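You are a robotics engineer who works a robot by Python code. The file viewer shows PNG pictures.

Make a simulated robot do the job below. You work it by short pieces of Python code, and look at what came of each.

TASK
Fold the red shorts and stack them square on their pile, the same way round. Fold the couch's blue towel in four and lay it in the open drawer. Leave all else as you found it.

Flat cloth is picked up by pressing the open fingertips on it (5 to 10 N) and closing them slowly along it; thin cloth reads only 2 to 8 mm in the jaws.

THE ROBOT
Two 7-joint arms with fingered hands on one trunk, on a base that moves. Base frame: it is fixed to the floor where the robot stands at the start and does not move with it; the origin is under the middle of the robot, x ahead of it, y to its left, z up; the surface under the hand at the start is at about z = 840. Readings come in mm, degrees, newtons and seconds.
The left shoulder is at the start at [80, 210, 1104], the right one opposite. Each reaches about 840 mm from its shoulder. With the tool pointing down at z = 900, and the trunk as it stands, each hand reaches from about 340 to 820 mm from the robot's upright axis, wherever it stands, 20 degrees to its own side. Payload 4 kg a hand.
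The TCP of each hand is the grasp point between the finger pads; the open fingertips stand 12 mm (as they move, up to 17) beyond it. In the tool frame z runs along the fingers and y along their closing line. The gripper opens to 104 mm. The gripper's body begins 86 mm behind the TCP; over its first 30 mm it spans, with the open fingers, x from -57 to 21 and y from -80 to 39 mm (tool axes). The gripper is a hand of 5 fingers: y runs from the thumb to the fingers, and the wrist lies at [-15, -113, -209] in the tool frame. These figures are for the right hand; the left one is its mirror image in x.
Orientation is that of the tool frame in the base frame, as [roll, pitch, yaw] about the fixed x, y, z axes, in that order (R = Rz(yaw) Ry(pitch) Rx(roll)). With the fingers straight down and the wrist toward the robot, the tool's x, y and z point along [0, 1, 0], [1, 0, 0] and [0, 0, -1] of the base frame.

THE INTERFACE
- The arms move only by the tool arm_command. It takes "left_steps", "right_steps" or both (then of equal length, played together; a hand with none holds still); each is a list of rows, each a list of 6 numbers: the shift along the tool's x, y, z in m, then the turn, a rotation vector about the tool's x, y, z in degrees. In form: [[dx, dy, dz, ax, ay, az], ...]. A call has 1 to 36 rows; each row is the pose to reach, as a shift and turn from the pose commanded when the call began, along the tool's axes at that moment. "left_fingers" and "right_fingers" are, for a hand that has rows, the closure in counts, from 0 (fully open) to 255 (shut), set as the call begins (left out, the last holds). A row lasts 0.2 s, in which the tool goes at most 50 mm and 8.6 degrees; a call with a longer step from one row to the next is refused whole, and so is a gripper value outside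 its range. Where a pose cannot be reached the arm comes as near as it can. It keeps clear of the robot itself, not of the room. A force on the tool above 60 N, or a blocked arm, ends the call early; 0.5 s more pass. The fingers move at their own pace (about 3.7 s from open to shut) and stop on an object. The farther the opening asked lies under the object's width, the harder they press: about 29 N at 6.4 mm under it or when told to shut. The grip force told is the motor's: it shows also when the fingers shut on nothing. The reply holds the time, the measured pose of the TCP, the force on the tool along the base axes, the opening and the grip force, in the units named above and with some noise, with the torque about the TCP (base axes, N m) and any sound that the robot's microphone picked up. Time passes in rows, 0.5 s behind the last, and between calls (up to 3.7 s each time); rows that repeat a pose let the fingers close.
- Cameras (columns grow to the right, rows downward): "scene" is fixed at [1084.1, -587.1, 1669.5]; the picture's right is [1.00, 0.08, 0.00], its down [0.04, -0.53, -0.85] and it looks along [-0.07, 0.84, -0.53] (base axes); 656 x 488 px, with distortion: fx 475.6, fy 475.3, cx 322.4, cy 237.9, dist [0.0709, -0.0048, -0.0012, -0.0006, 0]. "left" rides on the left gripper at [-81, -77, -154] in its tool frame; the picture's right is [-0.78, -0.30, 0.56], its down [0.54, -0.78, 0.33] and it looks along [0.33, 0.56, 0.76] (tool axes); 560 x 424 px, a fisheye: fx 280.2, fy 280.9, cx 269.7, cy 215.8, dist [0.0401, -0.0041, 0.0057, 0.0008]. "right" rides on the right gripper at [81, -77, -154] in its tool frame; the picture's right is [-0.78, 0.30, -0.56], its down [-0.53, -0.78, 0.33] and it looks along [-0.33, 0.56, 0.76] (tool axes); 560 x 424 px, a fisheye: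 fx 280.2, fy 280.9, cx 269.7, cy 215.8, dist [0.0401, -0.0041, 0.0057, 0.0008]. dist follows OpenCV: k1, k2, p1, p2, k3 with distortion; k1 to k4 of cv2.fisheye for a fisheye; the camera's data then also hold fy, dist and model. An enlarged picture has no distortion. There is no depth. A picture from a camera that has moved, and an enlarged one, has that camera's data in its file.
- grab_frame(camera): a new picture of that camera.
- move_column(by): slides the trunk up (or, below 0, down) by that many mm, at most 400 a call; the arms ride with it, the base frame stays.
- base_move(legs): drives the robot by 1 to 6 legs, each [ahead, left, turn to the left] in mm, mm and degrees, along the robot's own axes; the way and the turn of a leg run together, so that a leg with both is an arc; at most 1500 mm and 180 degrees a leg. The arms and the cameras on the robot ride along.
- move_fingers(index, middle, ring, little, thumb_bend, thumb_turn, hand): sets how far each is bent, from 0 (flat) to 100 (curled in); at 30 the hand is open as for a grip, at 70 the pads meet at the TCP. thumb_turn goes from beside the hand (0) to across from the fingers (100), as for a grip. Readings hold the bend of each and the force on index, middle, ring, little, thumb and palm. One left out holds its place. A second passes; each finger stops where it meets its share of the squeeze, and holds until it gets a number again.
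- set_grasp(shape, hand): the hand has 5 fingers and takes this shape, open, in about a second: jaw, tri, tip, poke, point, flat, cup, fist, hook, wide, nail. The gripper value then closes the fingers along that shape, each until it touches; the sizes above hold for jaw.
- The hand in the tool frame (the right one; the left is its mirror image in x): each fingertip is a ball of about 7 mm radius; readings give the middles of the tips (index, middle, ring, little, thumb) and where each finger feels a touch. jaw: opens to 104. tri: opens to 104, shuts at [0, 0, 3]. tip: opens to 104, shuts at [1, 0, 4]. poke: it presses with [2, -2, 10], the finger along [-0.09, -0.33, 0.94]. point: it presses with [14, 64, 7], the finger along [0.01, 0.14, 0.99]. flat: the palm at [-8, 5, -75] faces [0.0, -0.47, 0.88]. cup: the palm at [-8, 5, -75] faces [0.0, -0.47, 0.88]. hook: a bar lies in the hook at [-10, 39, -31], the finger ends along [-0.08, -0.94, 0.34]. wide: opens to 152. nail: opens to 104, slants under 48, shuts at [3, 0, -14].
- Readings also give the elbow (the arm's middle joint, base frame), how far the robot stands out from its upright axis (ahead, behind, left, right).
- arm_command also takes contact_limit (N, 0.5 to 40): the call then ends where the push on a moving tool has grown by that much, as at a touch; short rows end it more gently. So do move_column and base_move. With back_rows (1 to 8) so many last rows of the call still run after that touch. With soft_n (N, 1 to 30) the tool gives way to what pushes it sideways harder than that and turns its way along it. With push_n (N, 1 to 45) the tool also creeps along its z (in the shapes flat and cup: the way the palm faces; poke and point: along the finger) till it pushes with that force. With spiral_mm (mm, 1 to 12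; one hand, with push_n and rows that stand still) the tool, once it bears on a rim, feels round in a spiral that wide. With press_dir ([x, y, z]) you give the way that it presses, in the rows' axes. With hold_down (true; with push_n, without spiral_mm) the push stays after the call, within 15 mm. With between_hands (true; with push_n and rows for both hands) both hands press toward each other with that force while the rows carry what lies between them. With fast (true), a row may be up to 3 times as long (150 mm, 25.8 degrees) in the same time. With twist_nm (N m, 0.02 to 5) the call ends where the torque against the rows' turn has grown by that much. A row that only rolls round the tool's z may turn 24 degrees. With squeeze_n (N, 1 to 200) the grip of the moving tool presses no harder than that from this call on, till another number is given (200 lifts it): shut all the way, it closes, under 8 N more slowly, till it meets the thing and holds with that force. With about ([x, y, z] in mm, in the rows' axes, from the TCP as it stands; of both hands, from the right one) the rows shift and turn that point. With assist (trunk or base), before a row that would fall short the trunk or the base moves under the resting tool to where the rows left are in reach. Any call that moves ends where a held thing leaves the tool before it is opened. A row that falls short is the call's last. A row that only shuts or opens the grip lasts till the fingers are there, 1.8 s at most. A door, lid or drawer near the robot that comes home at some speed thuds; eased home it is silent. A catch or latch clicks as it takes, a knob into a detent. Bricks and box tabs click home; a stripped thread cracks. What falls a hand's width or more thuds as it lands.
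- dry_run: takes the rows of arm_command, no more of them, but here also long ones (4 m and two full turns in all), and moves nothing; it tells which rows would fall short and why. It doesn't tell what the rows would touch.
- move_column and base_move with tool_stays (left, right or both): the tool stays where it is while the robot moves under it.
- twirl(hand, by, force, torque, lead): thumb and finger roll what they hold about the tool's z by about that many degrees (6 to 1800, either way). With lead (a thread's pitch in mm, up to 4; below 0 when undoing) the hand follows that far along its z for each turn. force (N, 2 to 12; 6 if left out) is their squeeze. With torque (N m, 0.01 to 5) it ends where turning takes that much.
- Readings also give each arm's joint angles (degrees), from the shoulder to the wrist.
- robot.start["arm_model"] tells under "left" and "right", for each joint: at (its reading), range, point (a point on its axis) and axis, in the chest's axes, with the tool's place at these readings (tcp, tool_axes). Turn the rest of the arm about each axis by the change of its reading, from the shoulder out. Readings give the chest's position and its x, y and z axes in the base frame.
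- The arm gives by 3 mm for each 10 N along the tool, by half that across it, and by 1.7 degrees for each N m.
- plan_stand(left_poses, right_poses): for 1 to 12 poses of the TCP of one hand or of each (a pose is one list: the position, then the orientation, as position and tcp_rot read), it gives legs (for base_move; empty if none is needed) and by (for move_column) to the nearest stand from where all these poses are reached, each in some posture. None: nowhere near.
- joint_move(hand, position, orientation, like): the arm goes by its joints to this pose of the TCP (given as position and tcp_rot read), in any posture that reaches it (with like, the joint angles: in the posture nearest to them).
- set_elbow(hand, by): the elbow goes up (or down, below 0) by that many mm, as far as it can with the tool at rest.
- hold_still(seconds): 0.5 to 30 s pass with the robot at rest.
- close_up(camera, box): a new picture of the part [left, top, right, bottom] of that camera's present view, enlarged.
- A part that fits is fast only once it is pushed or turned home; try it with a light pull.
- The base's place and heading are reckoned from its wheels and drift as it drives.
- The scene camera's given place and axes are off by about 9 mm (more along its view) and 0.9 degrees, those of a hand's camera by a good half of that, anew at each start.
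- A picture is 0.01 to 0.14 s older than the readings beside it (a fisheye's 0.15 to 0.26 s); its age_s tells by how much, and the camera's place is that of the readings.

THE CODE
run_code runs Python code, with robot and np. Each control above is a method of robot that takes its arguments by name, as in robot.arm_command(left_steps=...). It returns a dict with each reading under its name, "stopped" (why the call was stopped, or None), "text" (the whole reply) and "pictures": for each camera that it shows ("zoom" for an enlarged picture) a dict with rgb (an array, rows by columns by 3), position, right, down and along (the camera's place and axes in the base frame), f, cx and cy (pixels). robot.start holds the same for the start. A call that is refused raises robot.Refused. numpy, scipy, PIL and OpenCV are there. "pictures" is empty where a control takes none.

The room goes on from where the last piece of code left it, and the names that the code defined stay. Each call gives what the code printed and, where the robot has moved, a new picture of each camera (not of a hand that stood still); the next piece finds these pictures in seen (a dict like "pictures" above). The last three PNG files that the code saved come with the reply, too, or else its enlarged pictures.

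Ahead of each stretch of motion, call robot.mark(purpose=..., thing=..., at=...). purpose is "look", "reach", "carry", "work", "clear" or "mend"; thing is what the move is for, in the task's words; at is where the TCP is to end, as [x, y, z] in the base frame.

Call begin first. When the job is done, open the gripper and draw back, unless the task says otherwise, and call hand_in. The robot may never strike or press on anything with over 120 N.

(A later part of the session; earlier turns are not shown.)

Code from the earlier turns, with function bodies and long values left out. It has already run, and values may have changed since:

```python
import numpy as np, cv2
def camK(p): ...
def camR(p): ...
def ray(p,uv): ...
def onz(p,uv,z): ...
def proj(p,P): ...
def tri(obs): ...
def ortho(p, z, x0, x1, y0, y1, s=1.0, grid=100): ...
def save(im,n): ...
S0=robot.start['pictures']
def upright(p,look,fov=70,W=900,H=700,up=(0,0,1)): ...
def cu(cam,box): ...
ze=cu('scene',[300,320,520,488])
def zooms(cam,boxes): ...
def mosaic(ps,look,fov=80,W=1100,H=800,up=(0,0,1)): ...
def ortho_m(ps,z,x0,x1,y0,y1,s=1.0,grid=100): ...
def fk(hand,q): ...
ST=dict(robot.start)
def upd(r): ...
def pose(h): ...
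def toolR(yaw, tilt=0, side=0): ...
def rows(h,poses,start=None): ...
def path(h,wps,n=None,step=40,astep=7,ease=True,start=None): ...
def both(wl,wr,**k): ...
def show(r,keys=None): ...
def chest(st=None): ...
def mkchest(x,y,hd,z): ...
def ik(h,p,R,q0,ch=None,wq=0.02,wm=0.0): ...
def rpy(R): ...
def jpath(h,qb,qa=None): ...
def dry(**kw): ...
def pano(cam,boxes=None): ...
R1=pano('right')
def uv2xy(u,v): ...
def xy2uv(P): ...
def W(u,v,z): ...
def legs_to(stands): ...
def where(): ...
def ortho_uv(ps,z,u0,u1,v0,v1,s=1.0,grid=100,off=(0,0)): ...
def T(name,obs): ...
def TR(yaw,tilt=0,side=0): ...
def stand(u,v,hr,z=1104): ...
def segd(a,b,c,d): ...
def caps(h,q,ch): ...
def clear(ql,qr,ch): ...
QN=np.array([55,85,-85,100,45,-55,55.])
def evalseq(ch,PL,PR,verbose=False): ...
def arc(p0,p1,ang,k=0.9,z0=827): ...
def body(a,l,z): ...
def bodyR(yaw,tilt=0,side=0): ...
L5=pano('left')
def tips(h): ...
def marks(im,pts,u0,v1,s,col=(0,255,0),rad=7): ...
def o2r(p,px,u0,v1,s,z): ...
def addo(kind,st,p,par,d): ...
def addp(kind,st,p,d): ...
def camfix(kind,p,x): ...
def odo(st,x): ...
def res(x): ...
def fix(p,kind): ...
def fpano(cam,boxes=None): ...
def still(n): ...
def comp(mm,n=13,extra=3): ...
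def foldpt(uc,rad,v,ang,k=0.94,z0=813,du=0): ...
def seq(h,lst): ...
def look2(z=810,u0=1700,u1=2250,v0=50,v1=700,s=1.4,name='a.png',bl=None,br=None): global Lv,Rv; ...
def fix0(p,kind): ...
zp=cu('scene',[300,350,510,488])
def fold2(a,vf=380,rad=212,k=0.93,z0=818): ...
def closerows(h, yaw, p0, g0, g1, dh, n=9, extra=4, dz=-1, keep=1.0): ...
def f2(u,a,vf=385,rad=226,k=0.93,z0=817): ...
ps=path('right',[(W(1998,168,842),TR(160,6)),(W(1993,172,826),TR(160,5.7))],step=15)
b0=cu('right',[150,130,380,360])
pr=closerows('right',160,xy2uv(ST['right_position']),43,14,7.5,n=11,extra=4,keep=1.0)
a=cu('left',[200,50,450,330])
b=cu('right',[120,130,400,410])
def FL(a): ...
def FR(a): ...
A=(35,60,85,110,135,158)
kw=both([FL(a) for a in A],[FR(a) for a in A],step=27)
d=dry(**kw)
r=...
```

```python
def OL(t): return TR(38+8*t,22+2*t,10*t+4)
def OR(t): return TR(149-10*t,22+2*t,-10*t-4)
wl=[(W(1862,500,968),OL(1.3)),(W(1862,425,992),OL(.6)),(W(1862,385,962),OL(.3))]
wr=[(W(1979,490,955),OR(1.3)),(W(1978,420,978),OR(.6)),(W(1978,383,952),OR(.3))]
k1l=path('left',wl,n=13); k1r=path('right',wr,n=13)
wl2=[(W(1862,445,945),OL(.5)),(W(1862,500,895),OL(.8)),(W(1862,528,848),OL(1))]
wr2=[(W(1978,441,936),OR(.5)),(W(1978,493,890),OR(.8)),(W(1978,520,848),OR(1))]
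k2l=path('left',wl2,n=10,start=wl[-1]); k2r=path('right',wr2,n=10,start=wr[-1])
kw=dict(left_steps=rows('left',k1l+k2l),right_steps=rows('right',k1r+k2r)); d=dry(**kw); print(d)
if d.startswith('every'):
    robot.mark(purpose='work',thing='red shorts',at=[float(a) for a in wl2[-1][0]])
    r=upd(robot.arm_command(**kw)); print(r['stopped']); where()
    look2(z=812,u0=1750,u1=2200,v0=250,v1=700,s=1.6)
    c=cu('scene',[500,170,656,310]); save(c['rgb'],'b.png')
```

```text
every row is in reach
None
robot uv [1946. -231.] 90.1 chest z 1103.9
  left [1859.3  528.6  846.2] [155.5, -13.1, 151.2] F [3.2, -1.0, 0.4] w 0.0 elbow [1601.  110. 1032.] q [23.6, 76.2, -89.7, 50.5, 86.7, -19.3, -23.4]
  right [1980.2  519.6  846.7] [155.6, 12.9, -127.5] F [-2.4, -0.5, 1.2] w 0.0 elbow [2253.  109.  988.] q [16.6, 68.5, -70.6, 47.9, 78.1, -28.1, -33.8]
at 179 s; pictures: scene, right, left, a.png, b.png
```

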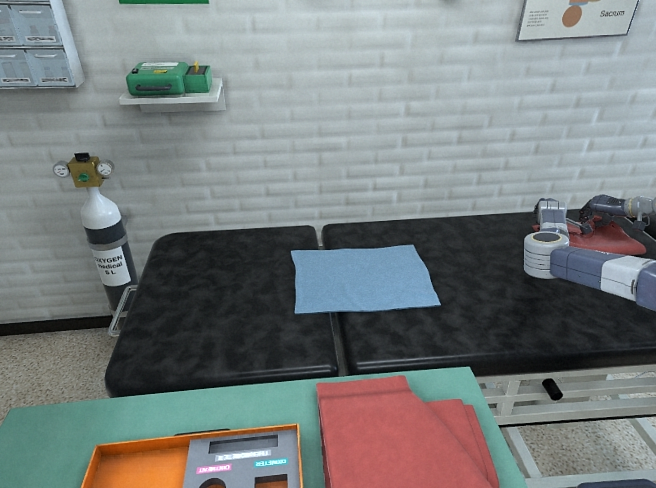

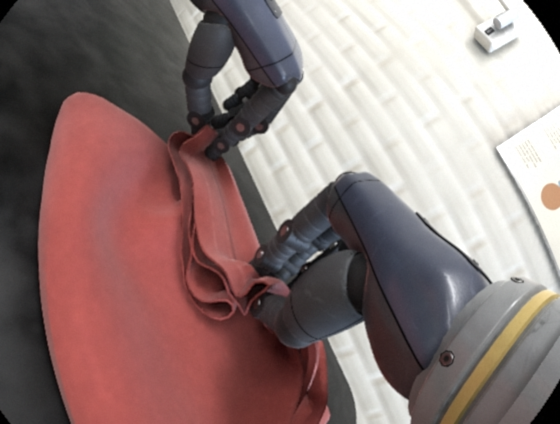

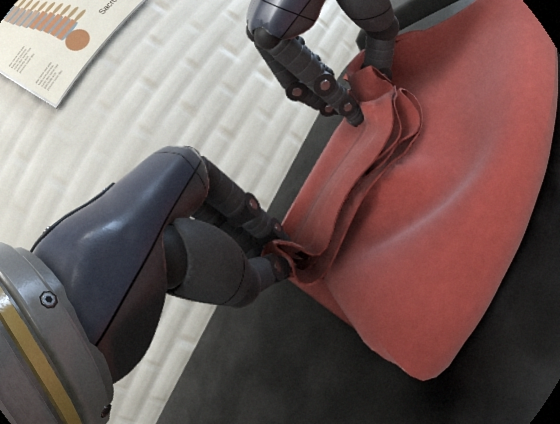

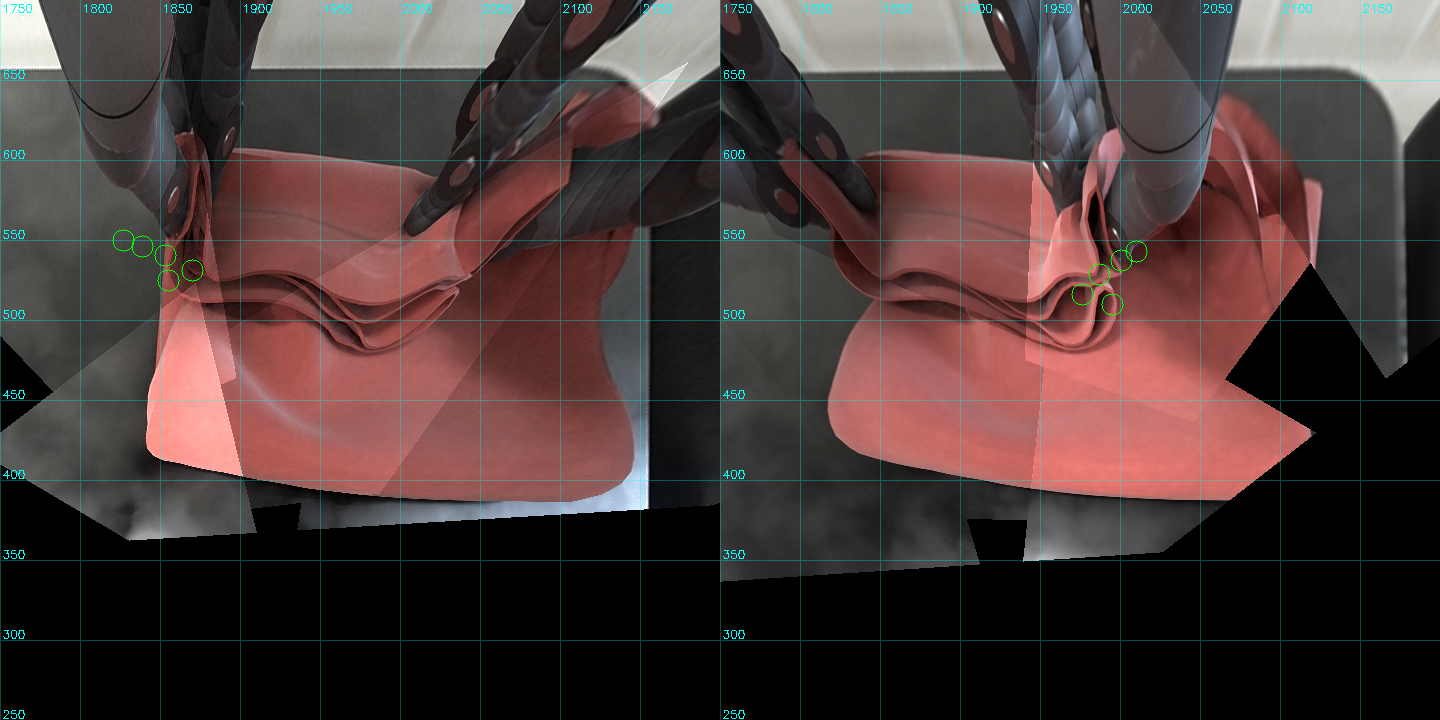

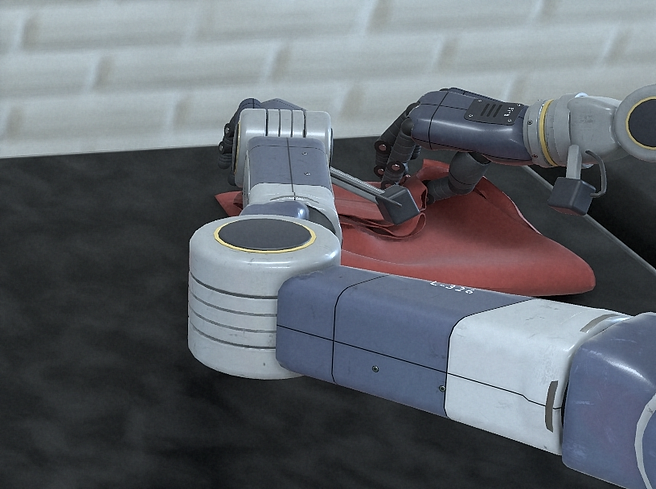

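```python
prm=((0,0),(2,-3),(8,-6),(18,-8),(30,-9),(44,-9),(58,-8),(70,-2),(76,16),(72,42))
pl=[(W(1862+0.1*a,528+a,847+b),OL(1+a/70)) for a,b in prm]
pr=[(W(1980+0.2*a,520+a,847+b),OR(1+a/70)) for a,b in prm]
pl+=path('left',[(W(1870,510,925),TR(55,18,10)),(W(1872,425,905),TR(68,12))],n=9,start=pl[-1])
pr+=path('right',[(W(2030,500,925),TR(125,18,-10)),(W(2075,405,905),TR(108,12))],n=9,start=pr[-1])
kw=dict(left_steps=rows('left',pl),right_steps=rows('right',pr)); d=dry(**kw); print(d)
if d.startswith('every'):
    robot.mark(purpose='clear',thing='red shorts',at=[float(a) for a in pl[-1][0]])
    r=upd(robot.arm_command(left_fingers=140,right_fingers=140,**kw)); print(r['stopped']); where()
    look2(z=815,u0=1750,u1=2200,v0=250,v1=700,s=1.6)
    c=cu('scene',[500,170,656,310]); save(c['rgb'],'b.png')
```

```text
every row is in reach
None
robot uv [1946. -231.] 90.1 chest z 1104.2
  left [1871.6  424.1  905.3] [168.1, 0.0, 167.1] F [0.1, -0.5, -0.1] w 47.2 elbow [1564.   98. 1085.] q [31.2, 86.3, -88.8, 79.1, 59.3, -47.7, 36.6]
  right [2076.2  404.2  905.3] [168.1, 0.4, -153.6] F [0.2, 0.4, 0.1] w 46.9 elbow [2344.   59. 1003.] q [38.0, 71.3, -72.6, 86.6, 47.6, -61.1, 28.0]
at 183 s; pictures: scene, right, left, a.png, b.png
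```

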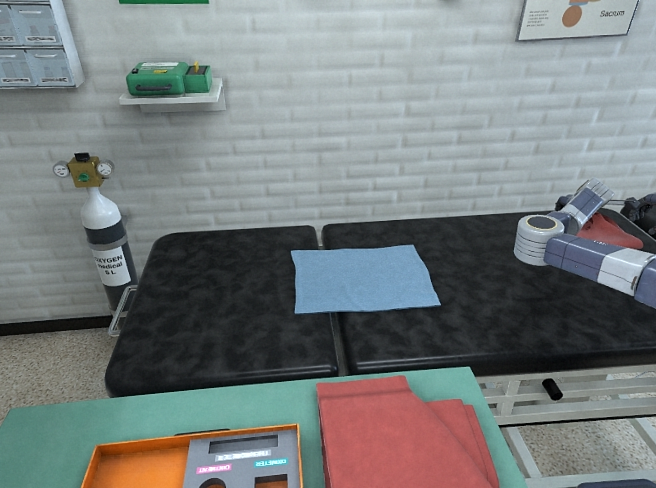

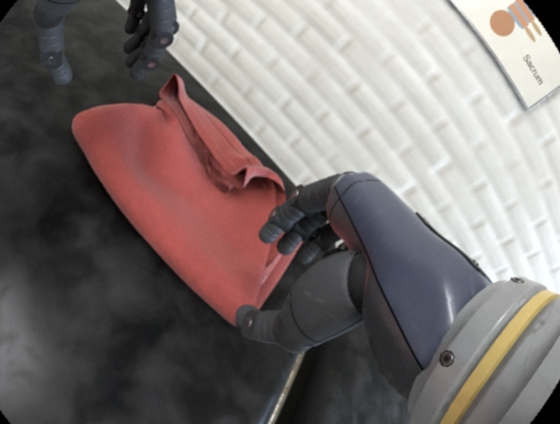

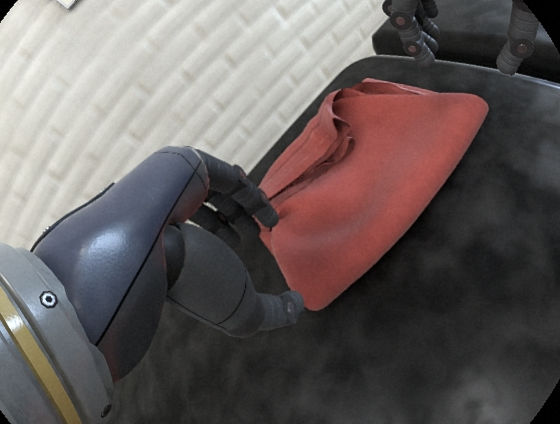

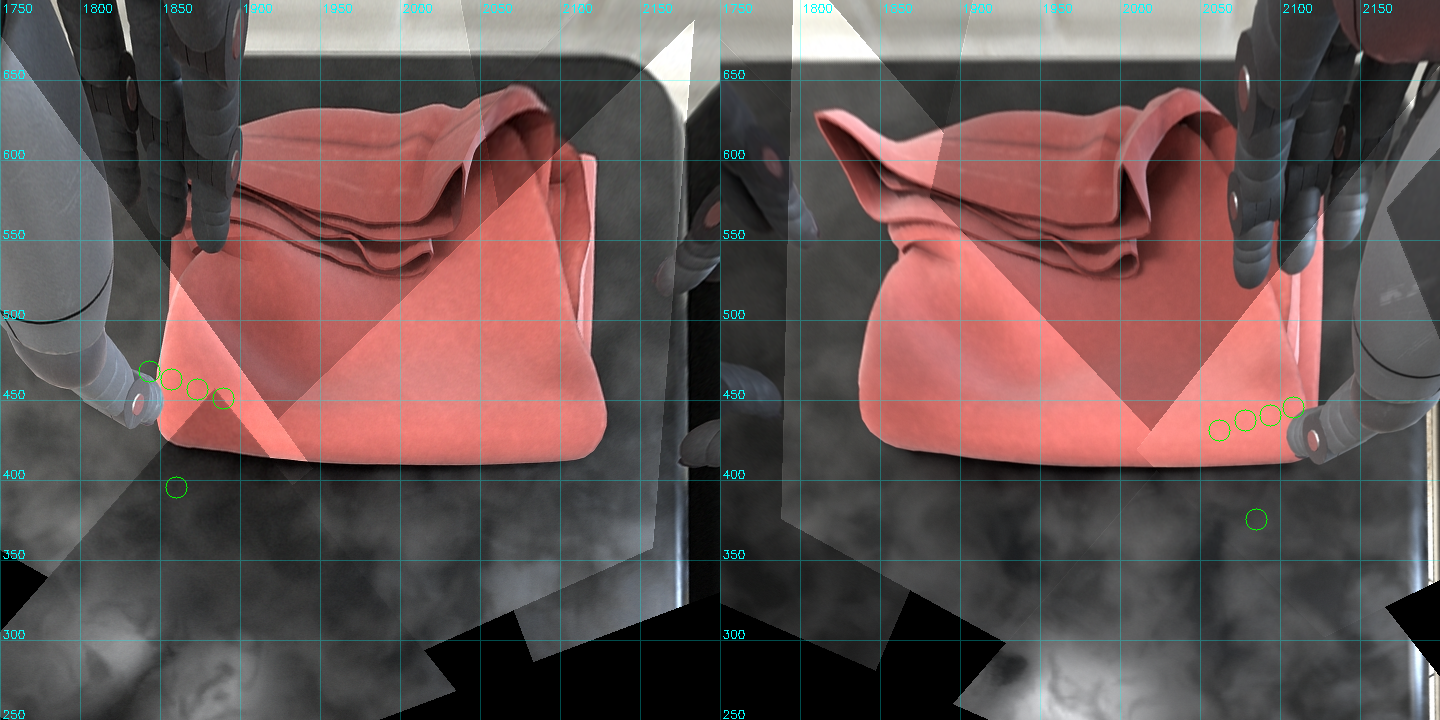

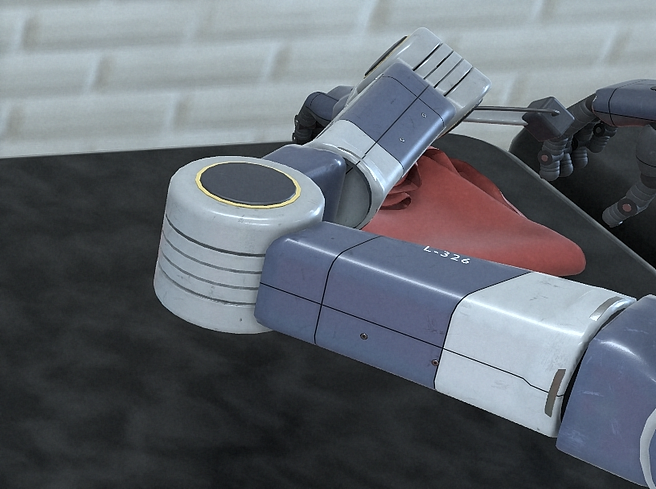

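```python
T('lid top right front',[(fix0(S0['right'],'right'),(515,143.5)),(fix0(R1[0],'right'),(380,110))])
T('lid bottom right front',[(fix0(S0['right'],'right'),(400,181)),(fix0(R1[0],'right'),(293,173))])
T('case front right top',[(fix0(S0['right'],'right'),(310,110)),(fix0(R1[0],'right'),(195,108))])
print('table z', T('table corner',[(fix(zp,'scene'),proj(zp,onz(ze,[(505,138)],840))[0]),(fix(L5[0],'left'),(384,364))]))
print('pile waist L',T('pile',[(fix(ze,'scene'),(55,187)),(fix0(S0['right'],'right'),(263,73))]))
lidA,lidB=W(1075,-455,850),W(1075,-470,1150)
def lidclear(h,q,ch):
    m=1e9
    for a,b,r in caps(h,q,ch):
        P=xy2uv(a+(b-a)*np.linspace(0,1,12)[:,None])
        lo=np.array([600,-560,840]); hi=np.array([1080,-450,1160])
        m=min(m,np.linalg.norm(P-np.clip(P,lo,hi),axis=1).min()-r)
    return m
def evalp(ch,PL,PR):
    ql=QN.copy(); qr=QN.copy(); w=dict(err=0,el=99,clear=999,lid=999,marg=99)
    for (pl,Rl),(pr,Rr) in zip(PL,PR):
        a=ik('left',pl,Rl,0.7*ql+0.3*QN,ch,wm=0.8); b=ik('right',pr,Rr,0.7*qr+0.3*QN,ch,wm=0.8); ql,qr=a['q'],b['q']
        w=dict(err=max(w['err'],a['err'],b['err']),el=float(min(w['el'],ql[3],qr[3])),clear=min(w['clear'],round(clear(ql,qr,ch))),lid=min(w['lid'],round(lidclear('left',ql,ch))),marg=min(w['marg'],a['margin'],b['margin']))
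    return w
for yl,yr in ((90,125),(105,135),(115,150)):
  PL=[(W(1095,v,z),TR(yl,t)) for v,z,t in ((-60,1130,15),(-190,1010,10),(-310,890,5))]
  PR=[(W(1285,v,z),TR(yr,t)) for v,z,t in ((-60,1130,15),(-190,1010,10),(-310,890,5))]
  for u,v,hr,z in ((1710,-500,150,1200),(1710,-600,140,1200),(1710,-420,165,1200),(1700,-700,135,1200),(1700,-560,155,1250)):
    print(yl,yr,(u,v,hr,z),evalp(stand(u,v,hr,z),PL,PR))
```

```text
lid top right front [1009. -523. 1162.] [1.3, 1.3]
lid bottom right front [1020. -480.  875.] [3.8, 3.8]
case front right top [1004. -170.  874.] [2.6, 2.6]
table corner [1402.  -33.  834.] [2.8, 2.8]
table z [1390.   186.8  834.2]
pile [1049.  -63.  857.] [1.7, 1.7]
pile waist L [1046.3  101.9  856.7]
90 125 (1710, -500, 150, 1200) {'err': 21.4, 'el': 3.0, 'clear': 40, 'lid': -43, 'marg': 1.0}
90 125 (1710, -600, 140, 1200) {'err': 45.4, 'el': 3.0, 'clear': 23, 'lid': -43, 'marg': 1.0}
90 125 (1710, -420, 165, 1200) {'err': 26.0, 'el': 3.0, 'clear': 34, 'lid': -44, 'marg': 1.0}
90 125 (1700, -700, 135, 1200) {'err': 85.8, 'el': 3.0, 'clear': 19, 'lid': -43, 'marg': 1.0}
90 125 (1700, -560, 155, 1250) {'err': 57.7, 'el': 3.0, 'clear': 13, 'lid': -43, 'marg': 1.0}
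105 135 (1710, -500, 150, 1200) {'err': 0.4, 'el': 3.0, 'clear': 59, 'lid': -16, 'marg': 1.0}
105 135 (1710, -600, 140, 1200) {'err': 27.1, 'el': 3.0, 'clear': 41, 'lid': -16, 'marg': 1.0}
105 135 (1710, -420, 165, 1200) {'err': 3.3, 'el': 3.0, 'clear': 60, 'lid': -16, 'marg': 1.0}
105 135 (1700, -700, 135, 1200) {'err': 70.6, 'el': 3.0, 'clear': 17, 'lid': -16, 'marg': 1.0}
105 135 (1700, -560, 155, 1250) {'err': 38.8, 'el': 3.0, 'clear': 29, 'lid': -16, 'marg': 1.0}
115 150 (1710, -500, 150, 1200) {'err': 0.1, 'el': 18.6, 'clear': 60, 'lid': 7, 'marg': 16.6}
115 150 (1710, -600, 140, 1200) {'err': 19.1, 'el': 3.0, 'clear': 59, 'lid': 7, 'marg': 1.0}
115 150 (1710, -420, 165, 1200) {'err': 0.1, 'el': 17.3, 'clear': 60, 'lid': 7, 'marg': 15.3}
115 150 (1700, -700, 135, 1200) {'err': 64.9, 'el': 3.0, 'clear': 43, 'lid': 7, 'marg': 1.0}
115 150 (1700, -560, 155, 1250) {'err': 30.4, 'el': 3.0, 'clear': 56, 'lid': 7, 'marg': 1.0}
at 183 s; pictures: none, as the robot has not moved
```

```python
def lidclear(h,q,ch):
    m=1e9
    for a,b,r in caps(h,q,ch):
        P=xy2uv(a+(b-a)*np.linspace(0,1,12)[:,None])
        lo=np.array([600,-600,840]); hi=np.array([1028,-478,1165])
        m=min(m,np.linalg.norm(P-np.clip(P,lo,hi),axis=1).min()-r)
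    return m
out=[]
for (yl0,yl),(yr0,yr) in (((115,105),(140,130)),((110,100),(135,125))):
  PL=[(W(1095,v,z),TR(y,t)) for v,z,t,y in ((-50,1110,25,yl0),(-190,1000,18,(yl+yl0)/2),(-325,885,12,yl))]
  PR=[(W(1280,v,z),TR(y,t)) for v,z,t,y in ((-50,1110,25,yr0),(-190,1000,18,(yr+yr0)/2),(-325,885,12,yr))]
  for u,v in ((1700,-400),(1700,-480),(1700,-560)):
   for hr in (135,150,165):
    for z in (1104,1200):
      w=evalp(stand(u,v,hr,z),PL,PR); out.append((yl,yr,u,v,hr,z,w))
out.sort(key=lambda o:(o[-1]['err']>1,-o[-1]['marg']))
for o in out[:14]: print(o)
```

```text
(105, 130, 1700, -560, 135, 1200, {'err': 0, 'el': 43.7, 'clear': 50, 'lid': 41, 'marg': 21.8})
(100, 125, 1700, -560, 135, 1200, {'err': 0, 'el': 40.9, 'clear': 42, 'lid': 28, 'marg': 18.9})
(105, 130, 1700, -480, 135, 1200, {'err': 0, 'el': 65.7, 'clear': 50, 'lid': 41, 'marg': 17.0})
(105, 130, 1700, -560, 135, 1104, {'err': 0, 'el': 35.4, 'clear': 50, 'lid': 40, 'marg': 16.5})
(100, 125, 1700, -480, 135, 1200, {'err': 0, 'el': 63.2, 'clear': 42, 'lid': 27, 'marg': 14.7})
(105, 130, 1700, -400, 135, 1200, {'err': 0, 'el': 63.9, 'clear': 44, 'lid': 41, 'marg': 14.0})
(100, 125, 1700, -560, 135, 1104, {'err': 0, 'el': 32.3, 'clear': 43, 'lid': 27, 'marg': 13.6})
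(105, 130, 1700, -480, 135, 1104, {'err': 0, 'el': 59.3, 'clear': 50, 'lid': 41, 'marg': 12.0})
(100, 125, 1700, -400, 135, 1200, {'err': 0, 'el': 59.6, 'clear': 34, 'lid': 27, 'marg': 10.9})
(105, 130, 1700, -400, 135, 1104, {'err': 0, 'el': 69.3, 'clear': 7, 'lid': 40, 'marg': 9.8})
(100, 125, 1700, -480, 135, 1104, {'err': 0, 'el': 56.7, 'clear': 42, 'lid': 27, 'marg': 9.6})
(105, 130, 1700, -480, 150, 1200, {'err': 0, 'el': 45.1, 'clear': 50, 'lid': 41, 'marg': 9.0})
(100, 125, 1700, -400, 135, 1104, {'err': 0, 'el': 65.2, 'clear': 5, 'lid': 27, 'marg': 7.8})
(100, 125, 1700, -480, 150, 1200, {'err': 0, 'el': 41.9, 'clear': 42, 'lid': 27, 'marg': 7.1})
at 183 s; pictures: none, as the robot has not moved
```

```python
gl,gr=(1890,444),(2073,434); YL,YR=92,118
kw=both([(W(1886,440,870),TR(86,11)),(W(*gl,836),TR(YL,10.5))],[(W(2074,428,870),TR(115,11)),(W(*gr,836),TR(YR,10.5))],step=15); d=dry(**kw); print(d)
robot.mark(purpose='reach',thing='red shorts',at=[float(a) for a in W(*gl,820)])
r=upd(robot.arm_command(left_fingers=85,right_fingers=85,**kw)); print(r['stopped'])
r=upd(robot.arm_command(left_steps=still(9),right_steps=still(9),push_n=7)); print(r['stopped']); where(); print(xy2uv(tips('left')).round(),xy2uv(tips('right')).round())
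a=cu('left',[170,130,400,360]); b=cu('right',[150,130,380,360]); save(np.hstack([a['rgb'],b['rgb']]),'a.png')
```

```text
every row is in reach
None
None
robot uv [1946. -231.] 90.1 chest z 1103.1
  left [1890.7  447.4  820.5] [169.3, 0.1, -169.2] F [-0.1, -2.4, 7.8] w 68.6 elbow [1633.  127. 1042.] q [16.5, 78.1, -93.4, 67.2, 35.8, -58.4, 69.7]
  right [2070.4  436.7  819. ] [169.7, -0.1, -142.6] F [0.5, 1.3, 6.9] w 68.2 elbow [2322.   64.  975.] q [33.7, 65.7, -75.1, 68.8, 59.8, -46.7, 3.1]
[[1895.  489.  825.]
 [1878.  489.  824.]
 [1861.  488.  829.]
 [1847.  487.  841.]
 [1892.  405.  810.]] [[2045.  470.  822.]
 [2060.  480.  823.]
 [2076.  487.  827.]
 [2088.  492.  840.]
 [2091.  400.  808.]]
at 187 s; pictures: scene, right, left, a.png
```

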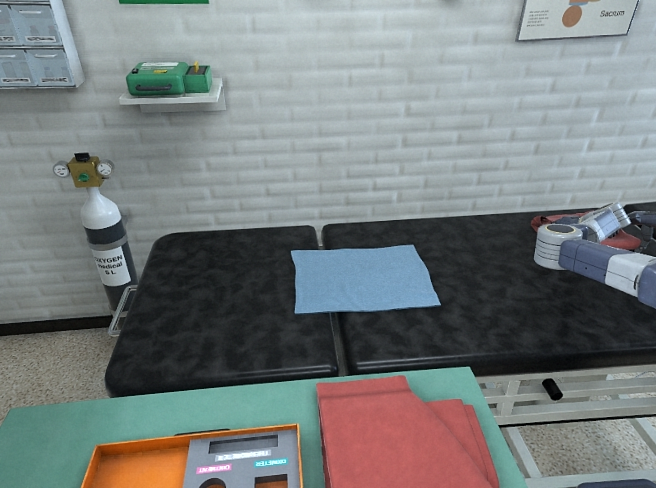

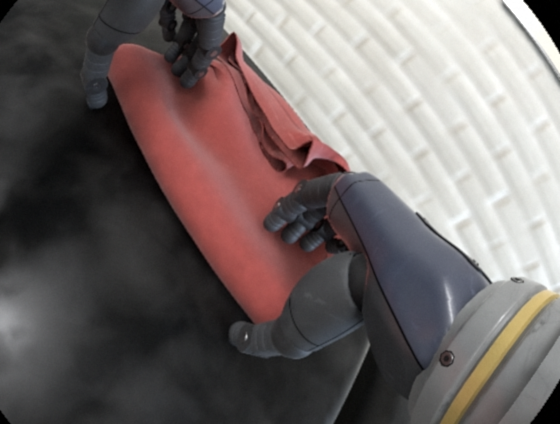

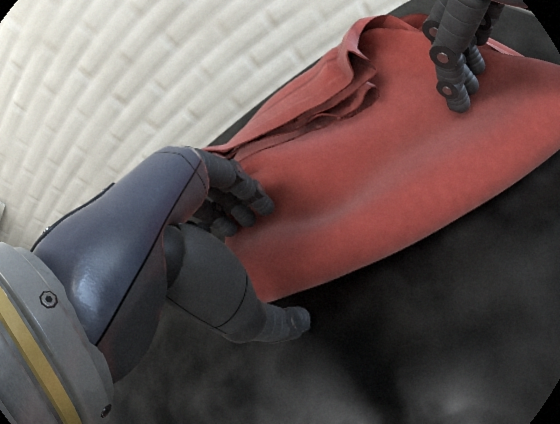

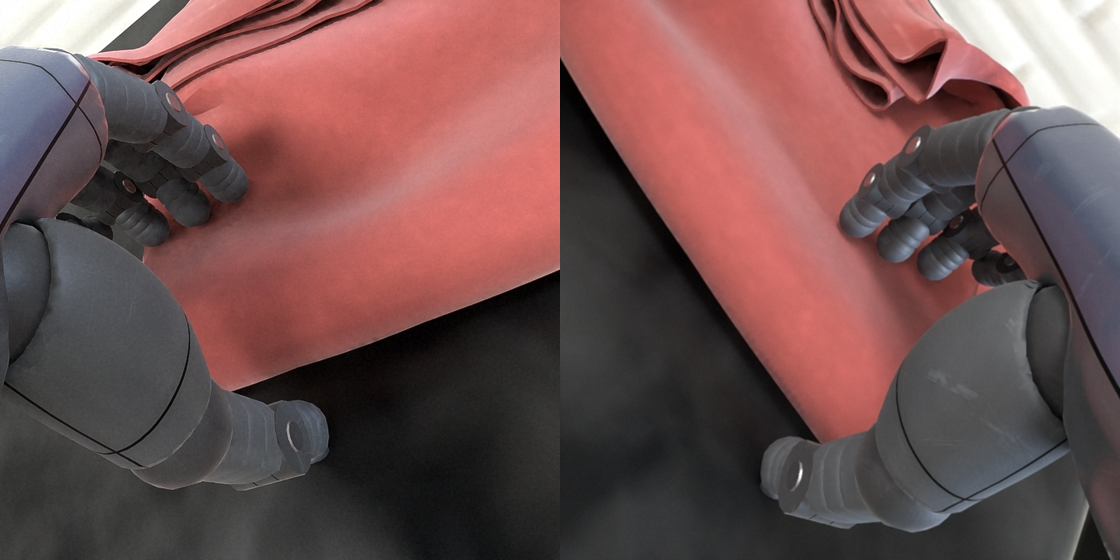

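```python
def closerows2(h,yaw,g0,g1,th0,th1,n=11,extra=4,dz=-3,keep=1.0):
    p0=xy2uv(ST[h+'_position']); d=np.array([np.cos(np.radians(yaw)),np.sin(np.radians(yaw))]); out=[]
    for i in range(n+extra):
        t=min(1,(i+1)/n); g=g0+(g1-g0)*t; th=min(th1,np.degrees(np.arcsin(min(1,np.sin(np.radians(th0))*g0/g))))
        out.append((W(*(p0[:2]+d*keep*(g0-g)),p0[2]+dz*t),TR(yaw,th)))
    return out
pl=closerows2('left',YL,42,16,10.7,22,keep=0.9); pr=closerows2('right',YR,42,16,10.4,22,keep=0.9)
kw=dict(left_steps=rows('left',pl),right_steps=rows('right',pr)); d=dry(**kw); print(d)
robot.mark(purpose='work',thing='red shorts',at=[float(a) for a in pl[-1][0]])
r=upd(robot.arm_command(left_fingers=255,right_fingers=255,push_n=8,**kw)); print(r['stopped']); where()
for h in('left','right'): print(ST[h+'_fingertips'],ST[h+'_gripper_force'],xy2uv(tips(h)).round())
a=cu('left',[170,130,400,360]); b=cu('right',[150,130,380,360]); save(np.hstack([a['rgb'],b['rgb']]),'a.png')
```

```text
every row is in reach
None
robot uv [1946. -231.] 90.1 chest z 1103.1
  left [1890.5  469.5  822.8] [157.7, 0.2, -169.1] F [0.6, -1.1, 7.5] w 0.7 elbow [1632.  122. 1025.] q [17.0, 74.6, -95.5, 68.2, 17.6, -54.7, 81.3]
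  right [2058.4  457.1  819.6] [157.4, 0.0, -143.1] F [-0.2, -0.1, 7.2] w 0.0 elbow [2318.   46.  944.] q [35.2, 59.1, -73.8, 69.8, 53.8, -33.1, 2.1]
[[-6.3, 3.1, 4.5], [12.9, 2.8, 3.9], [28.6, 1.0, -0.1], [43.1, 39.2, -10.4], [0.2, -15.7, 1.8]] 29.7 [[1897.  474.  820.]
 [1878.  473.  820.]
 [1862.  469.  823.]
 [1846.  500.  847.]
 [1891.  456.  815.]]
[[5.8, 3.5, 4.5], [-12.2, 3.0, 3.9], [-27.6, 0.5, 0.7], [-43.2, 1.8, -11.6], [0.9, -15.8, 2.9]] 29.2 [[2051.  459.  817.]
 [2067.  467.  817.]
 [2082.  471.  819.]
 [2098.  475.  831.]
 [2064.  445.  811.]]
at 192 s; pictures: scene, right, left, a.png
```

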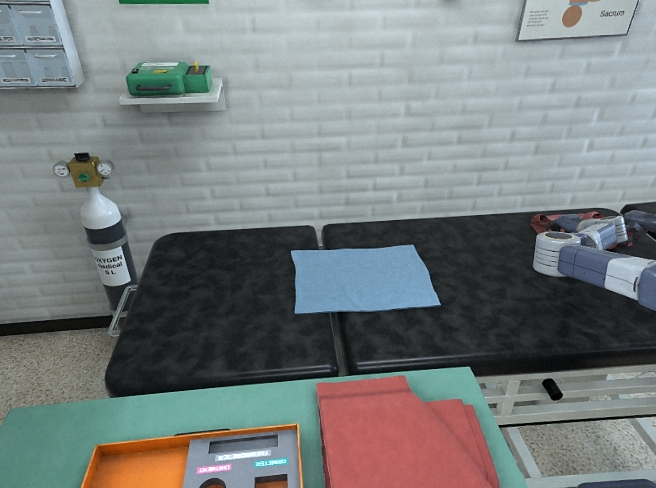

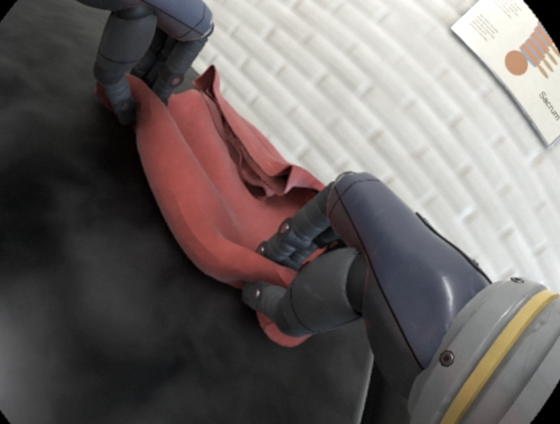

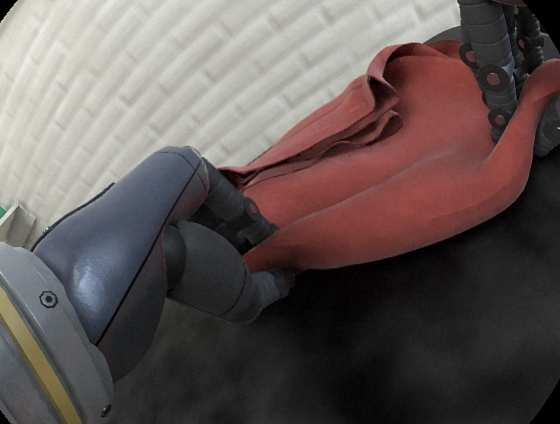

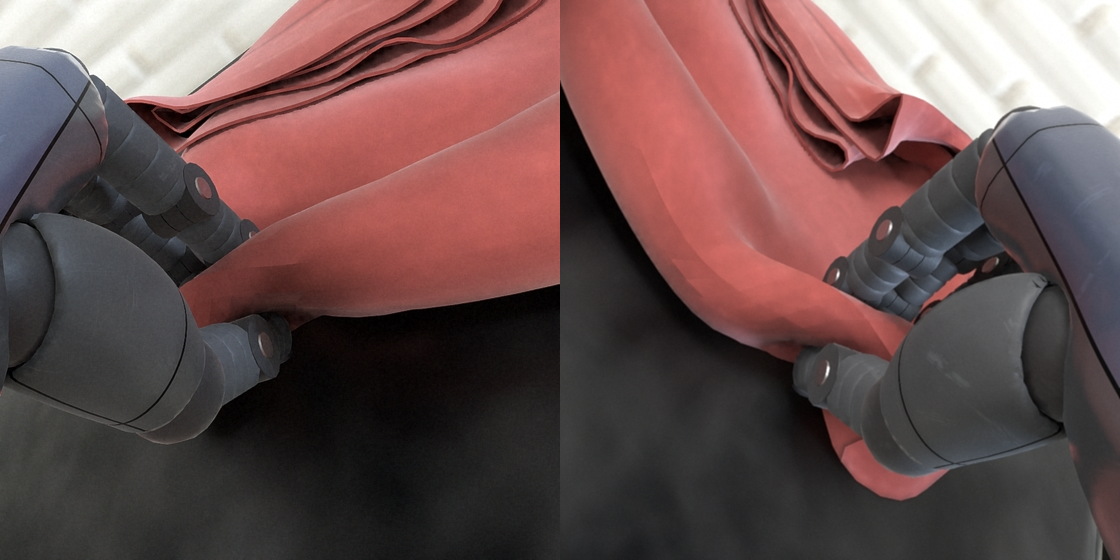

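```python
robot.mark(purpose='carry',thing='red shorts',at=[float(a) for a in W(1888,480,950)])
kw=both([(W(1888,480,950),TR(94,22))],[(W(2067,474,950),TR(117,22))],step=22); d=dry(**kw); print(d)
r=upd(robot.arm_command(**kw)); print(r['stopped']); where()
c=cu('scene',[500,150,656,290]); a=cu('left',[200,0,560,330]); b=cu('right',[0,0,380,400]); save(np.hstack([a['rgb'],b['rgb']]),'a.png'); save(c['rgb'],'b.png')
```

```text
every row is in reach
None
robot uv [1946. -231.] 90.1 chest z 1103.9
  left [1888.8  480.9  945.5] [158.5, -0.1, -167.0] F [1.8, 0.7, -2.9] w 0.0 elbow [1633.  133. 1087.] q [16.2, 87.0, -86.4, 70.0, 32.5, -64.4, 69.7]
  right [2067.8  475.3  945.1] [158.2, 0.1, -144.0] F [-1.9, -0.4, -0.6] w 0.0 elbow [2327.   78. 1012.] q [33.1, 73.7, -66.8, 70.9, 61.3, -46.6, 5.3]
at 195 s; pictures: scene, right, left, a.png, b.png
```

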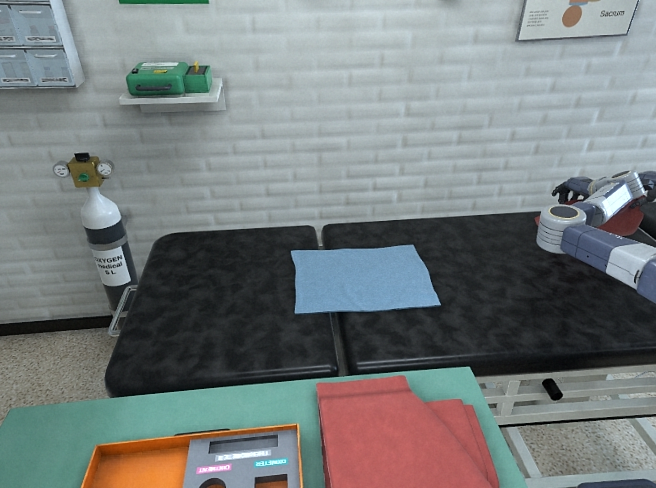

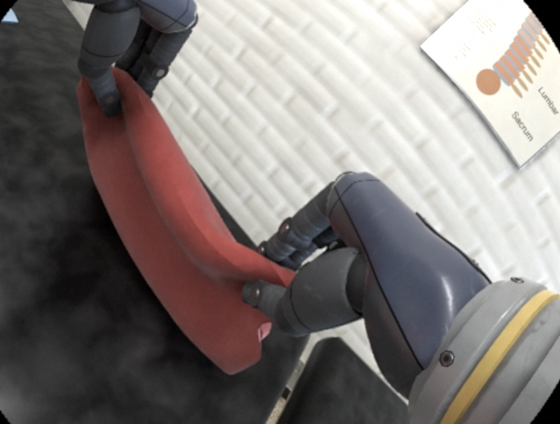

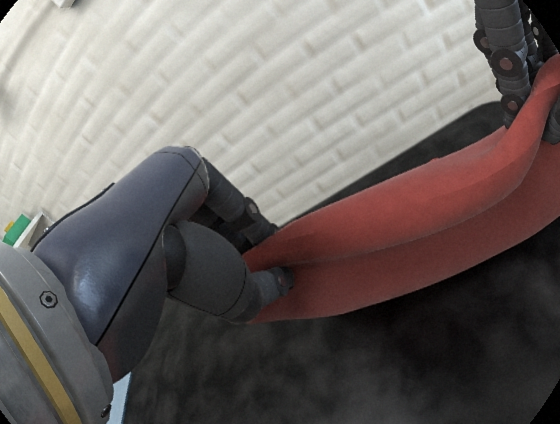

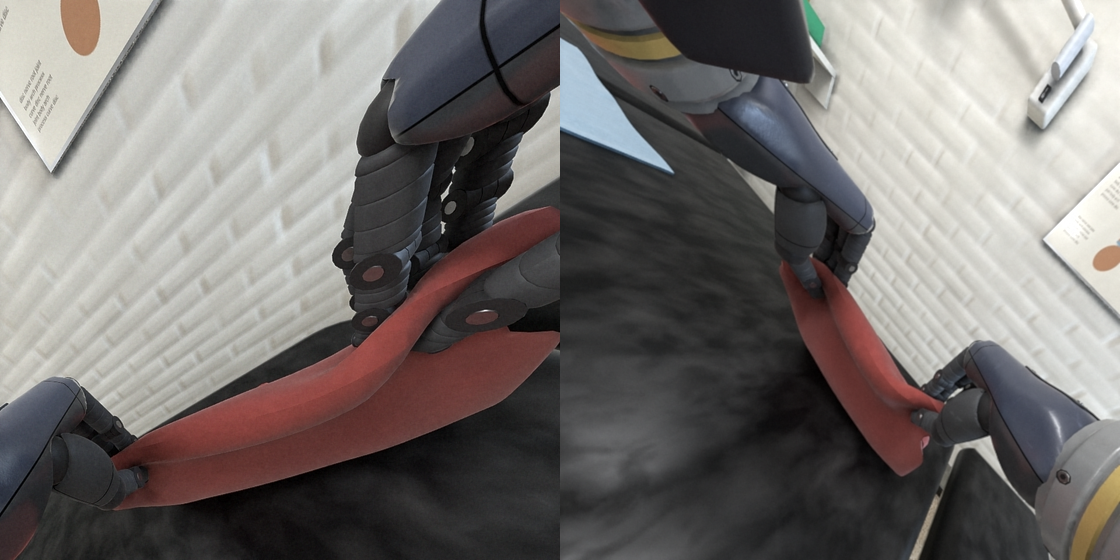

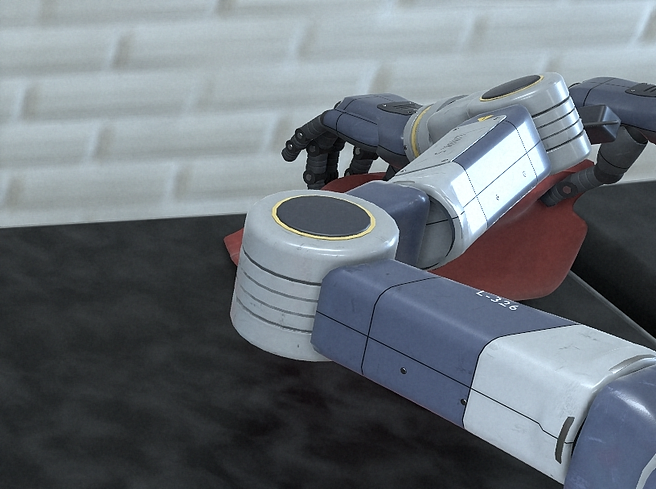

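```python
robot.mark(purpose='carry',thing='red shorts',at=[float(a) for a in W(1850,490,1165)])
r=upd(robot.move_column(by=100)); print(r['stopped'])
def pair(c,z,rot,yl,yr,tilt,half=89.5):
    d=np.array([np.cos(np.radians(rot)),np.sin(np.radians(rot))]); c=np.array(c,float)
    return (W(*(c-half*d),z),TR(yl,tilt)),(W(*(c+half*d),z),TR(yr,tilt))
ws=[pair((1970,478),1105,-2,94,117,23),pair((1940,455),1150,-15,86,108,24),pair((1910,425),1165,-40,70,93,25)]
kw=both([w[0] for w in ws],[w[1] for w in ws],step=22,astep=4); d=dry(**kw); print(len(kw['left_steps']),d)
if d.startswith('every'):
    r=upd(robot.arm_command(**kw)); print(r['stopped']); where()
    c=cu('scene',[450,90,656,290])
```

```text
None
13 every row is in reach
None
robot uv [1946. -231.] 90.1 chest z 1204.4
  left [1840.3  481.  1166.2] [154.6, -0.5, 169.4] F [1.0, -1.3, -2.8] w 0.0 elbow [1561.   96. 1220.] q [31.8, 94.0, -73.2, 72.0, 63.2, -49.2, 26.8]
  right [1977.7  366.9 1166.4] [155.0, 0.0, -167.8] F [-0.8, 1.2, -1.2] w 0.0 elbow [2279.  123. 1198.] q [20.7, 90.2, -67.9, 96.1, 34.9, -85.9, 62.5]
at 202 s; pictures: scene, right, left, 499_zoom.png
```

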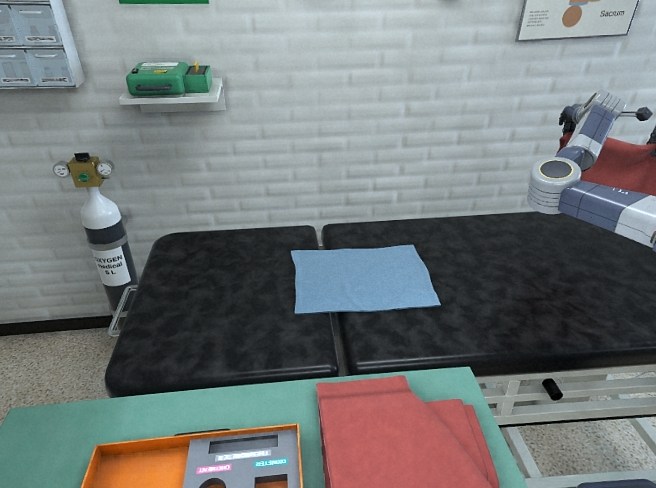

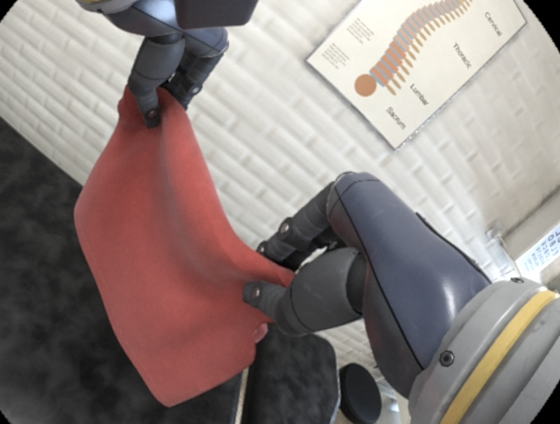

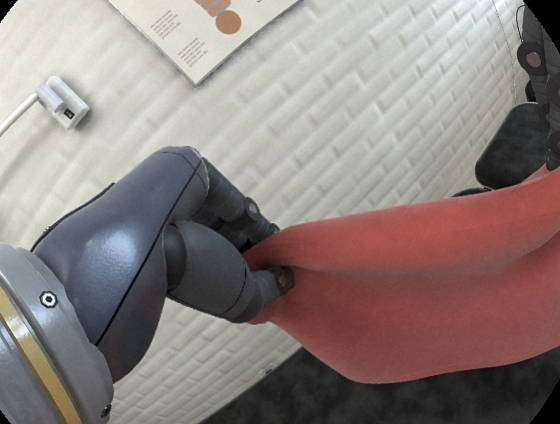

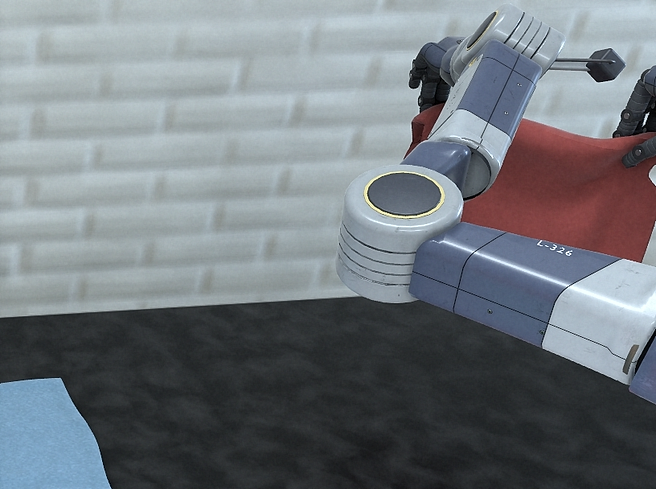

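```python
L=legs_to([(1708,-515,131)]); print(L)
robot.mark(purpose='carry',thing='red shorts',at=[float(a) for a in W(1160,-45,1165)])
r=upd(robot.base_move(legs=L)); print(r['stopped']); where()
Rv=fpano('right'); Lv=fpano('left')
a=ortho_uv(Lv,857,950,1500,-450,100,1.3,50); b=ortho_uv(Rv,857,950,1500,-450,100,1.3,50); save(np.hstack([a,b]),'a.png')
save(mosaic(Rv,W(1170,-50,1020)-Rv[0]['position'],100)['rgb'],'b.png')
c=cu('scene',[250,130,530,420]); save(c['rgb'],'c.png')
```

```text
[[-186.24552588691833, 329.4842985827587, 40.900000000000006]]
None
robot uv [1705. -517.] 131.4 chest z 1204.5
  left [1156.9  -55.3 1166.7] [154.6, -0.3, -149.3] F [2.4, 0.1, -3.7] w 0.0 elbow [1202. -529. 1220.] q [31.8, 94.0, -73.1, 71.8, 63.5, -49.3, 26.6]
  right [1335.5  -49.8 1166.3] [155.1, 0.0, -126.4] F [-1.3, 0.3, -1.2] w 0.0 elbow [1723.  -34. 1198.] q [20.7, 90.2, -67.9, 96.0, 35.0, -85.8, 62.5]
at 209 s; pictures: scene, right, left, a.png, b.png, c.png
```

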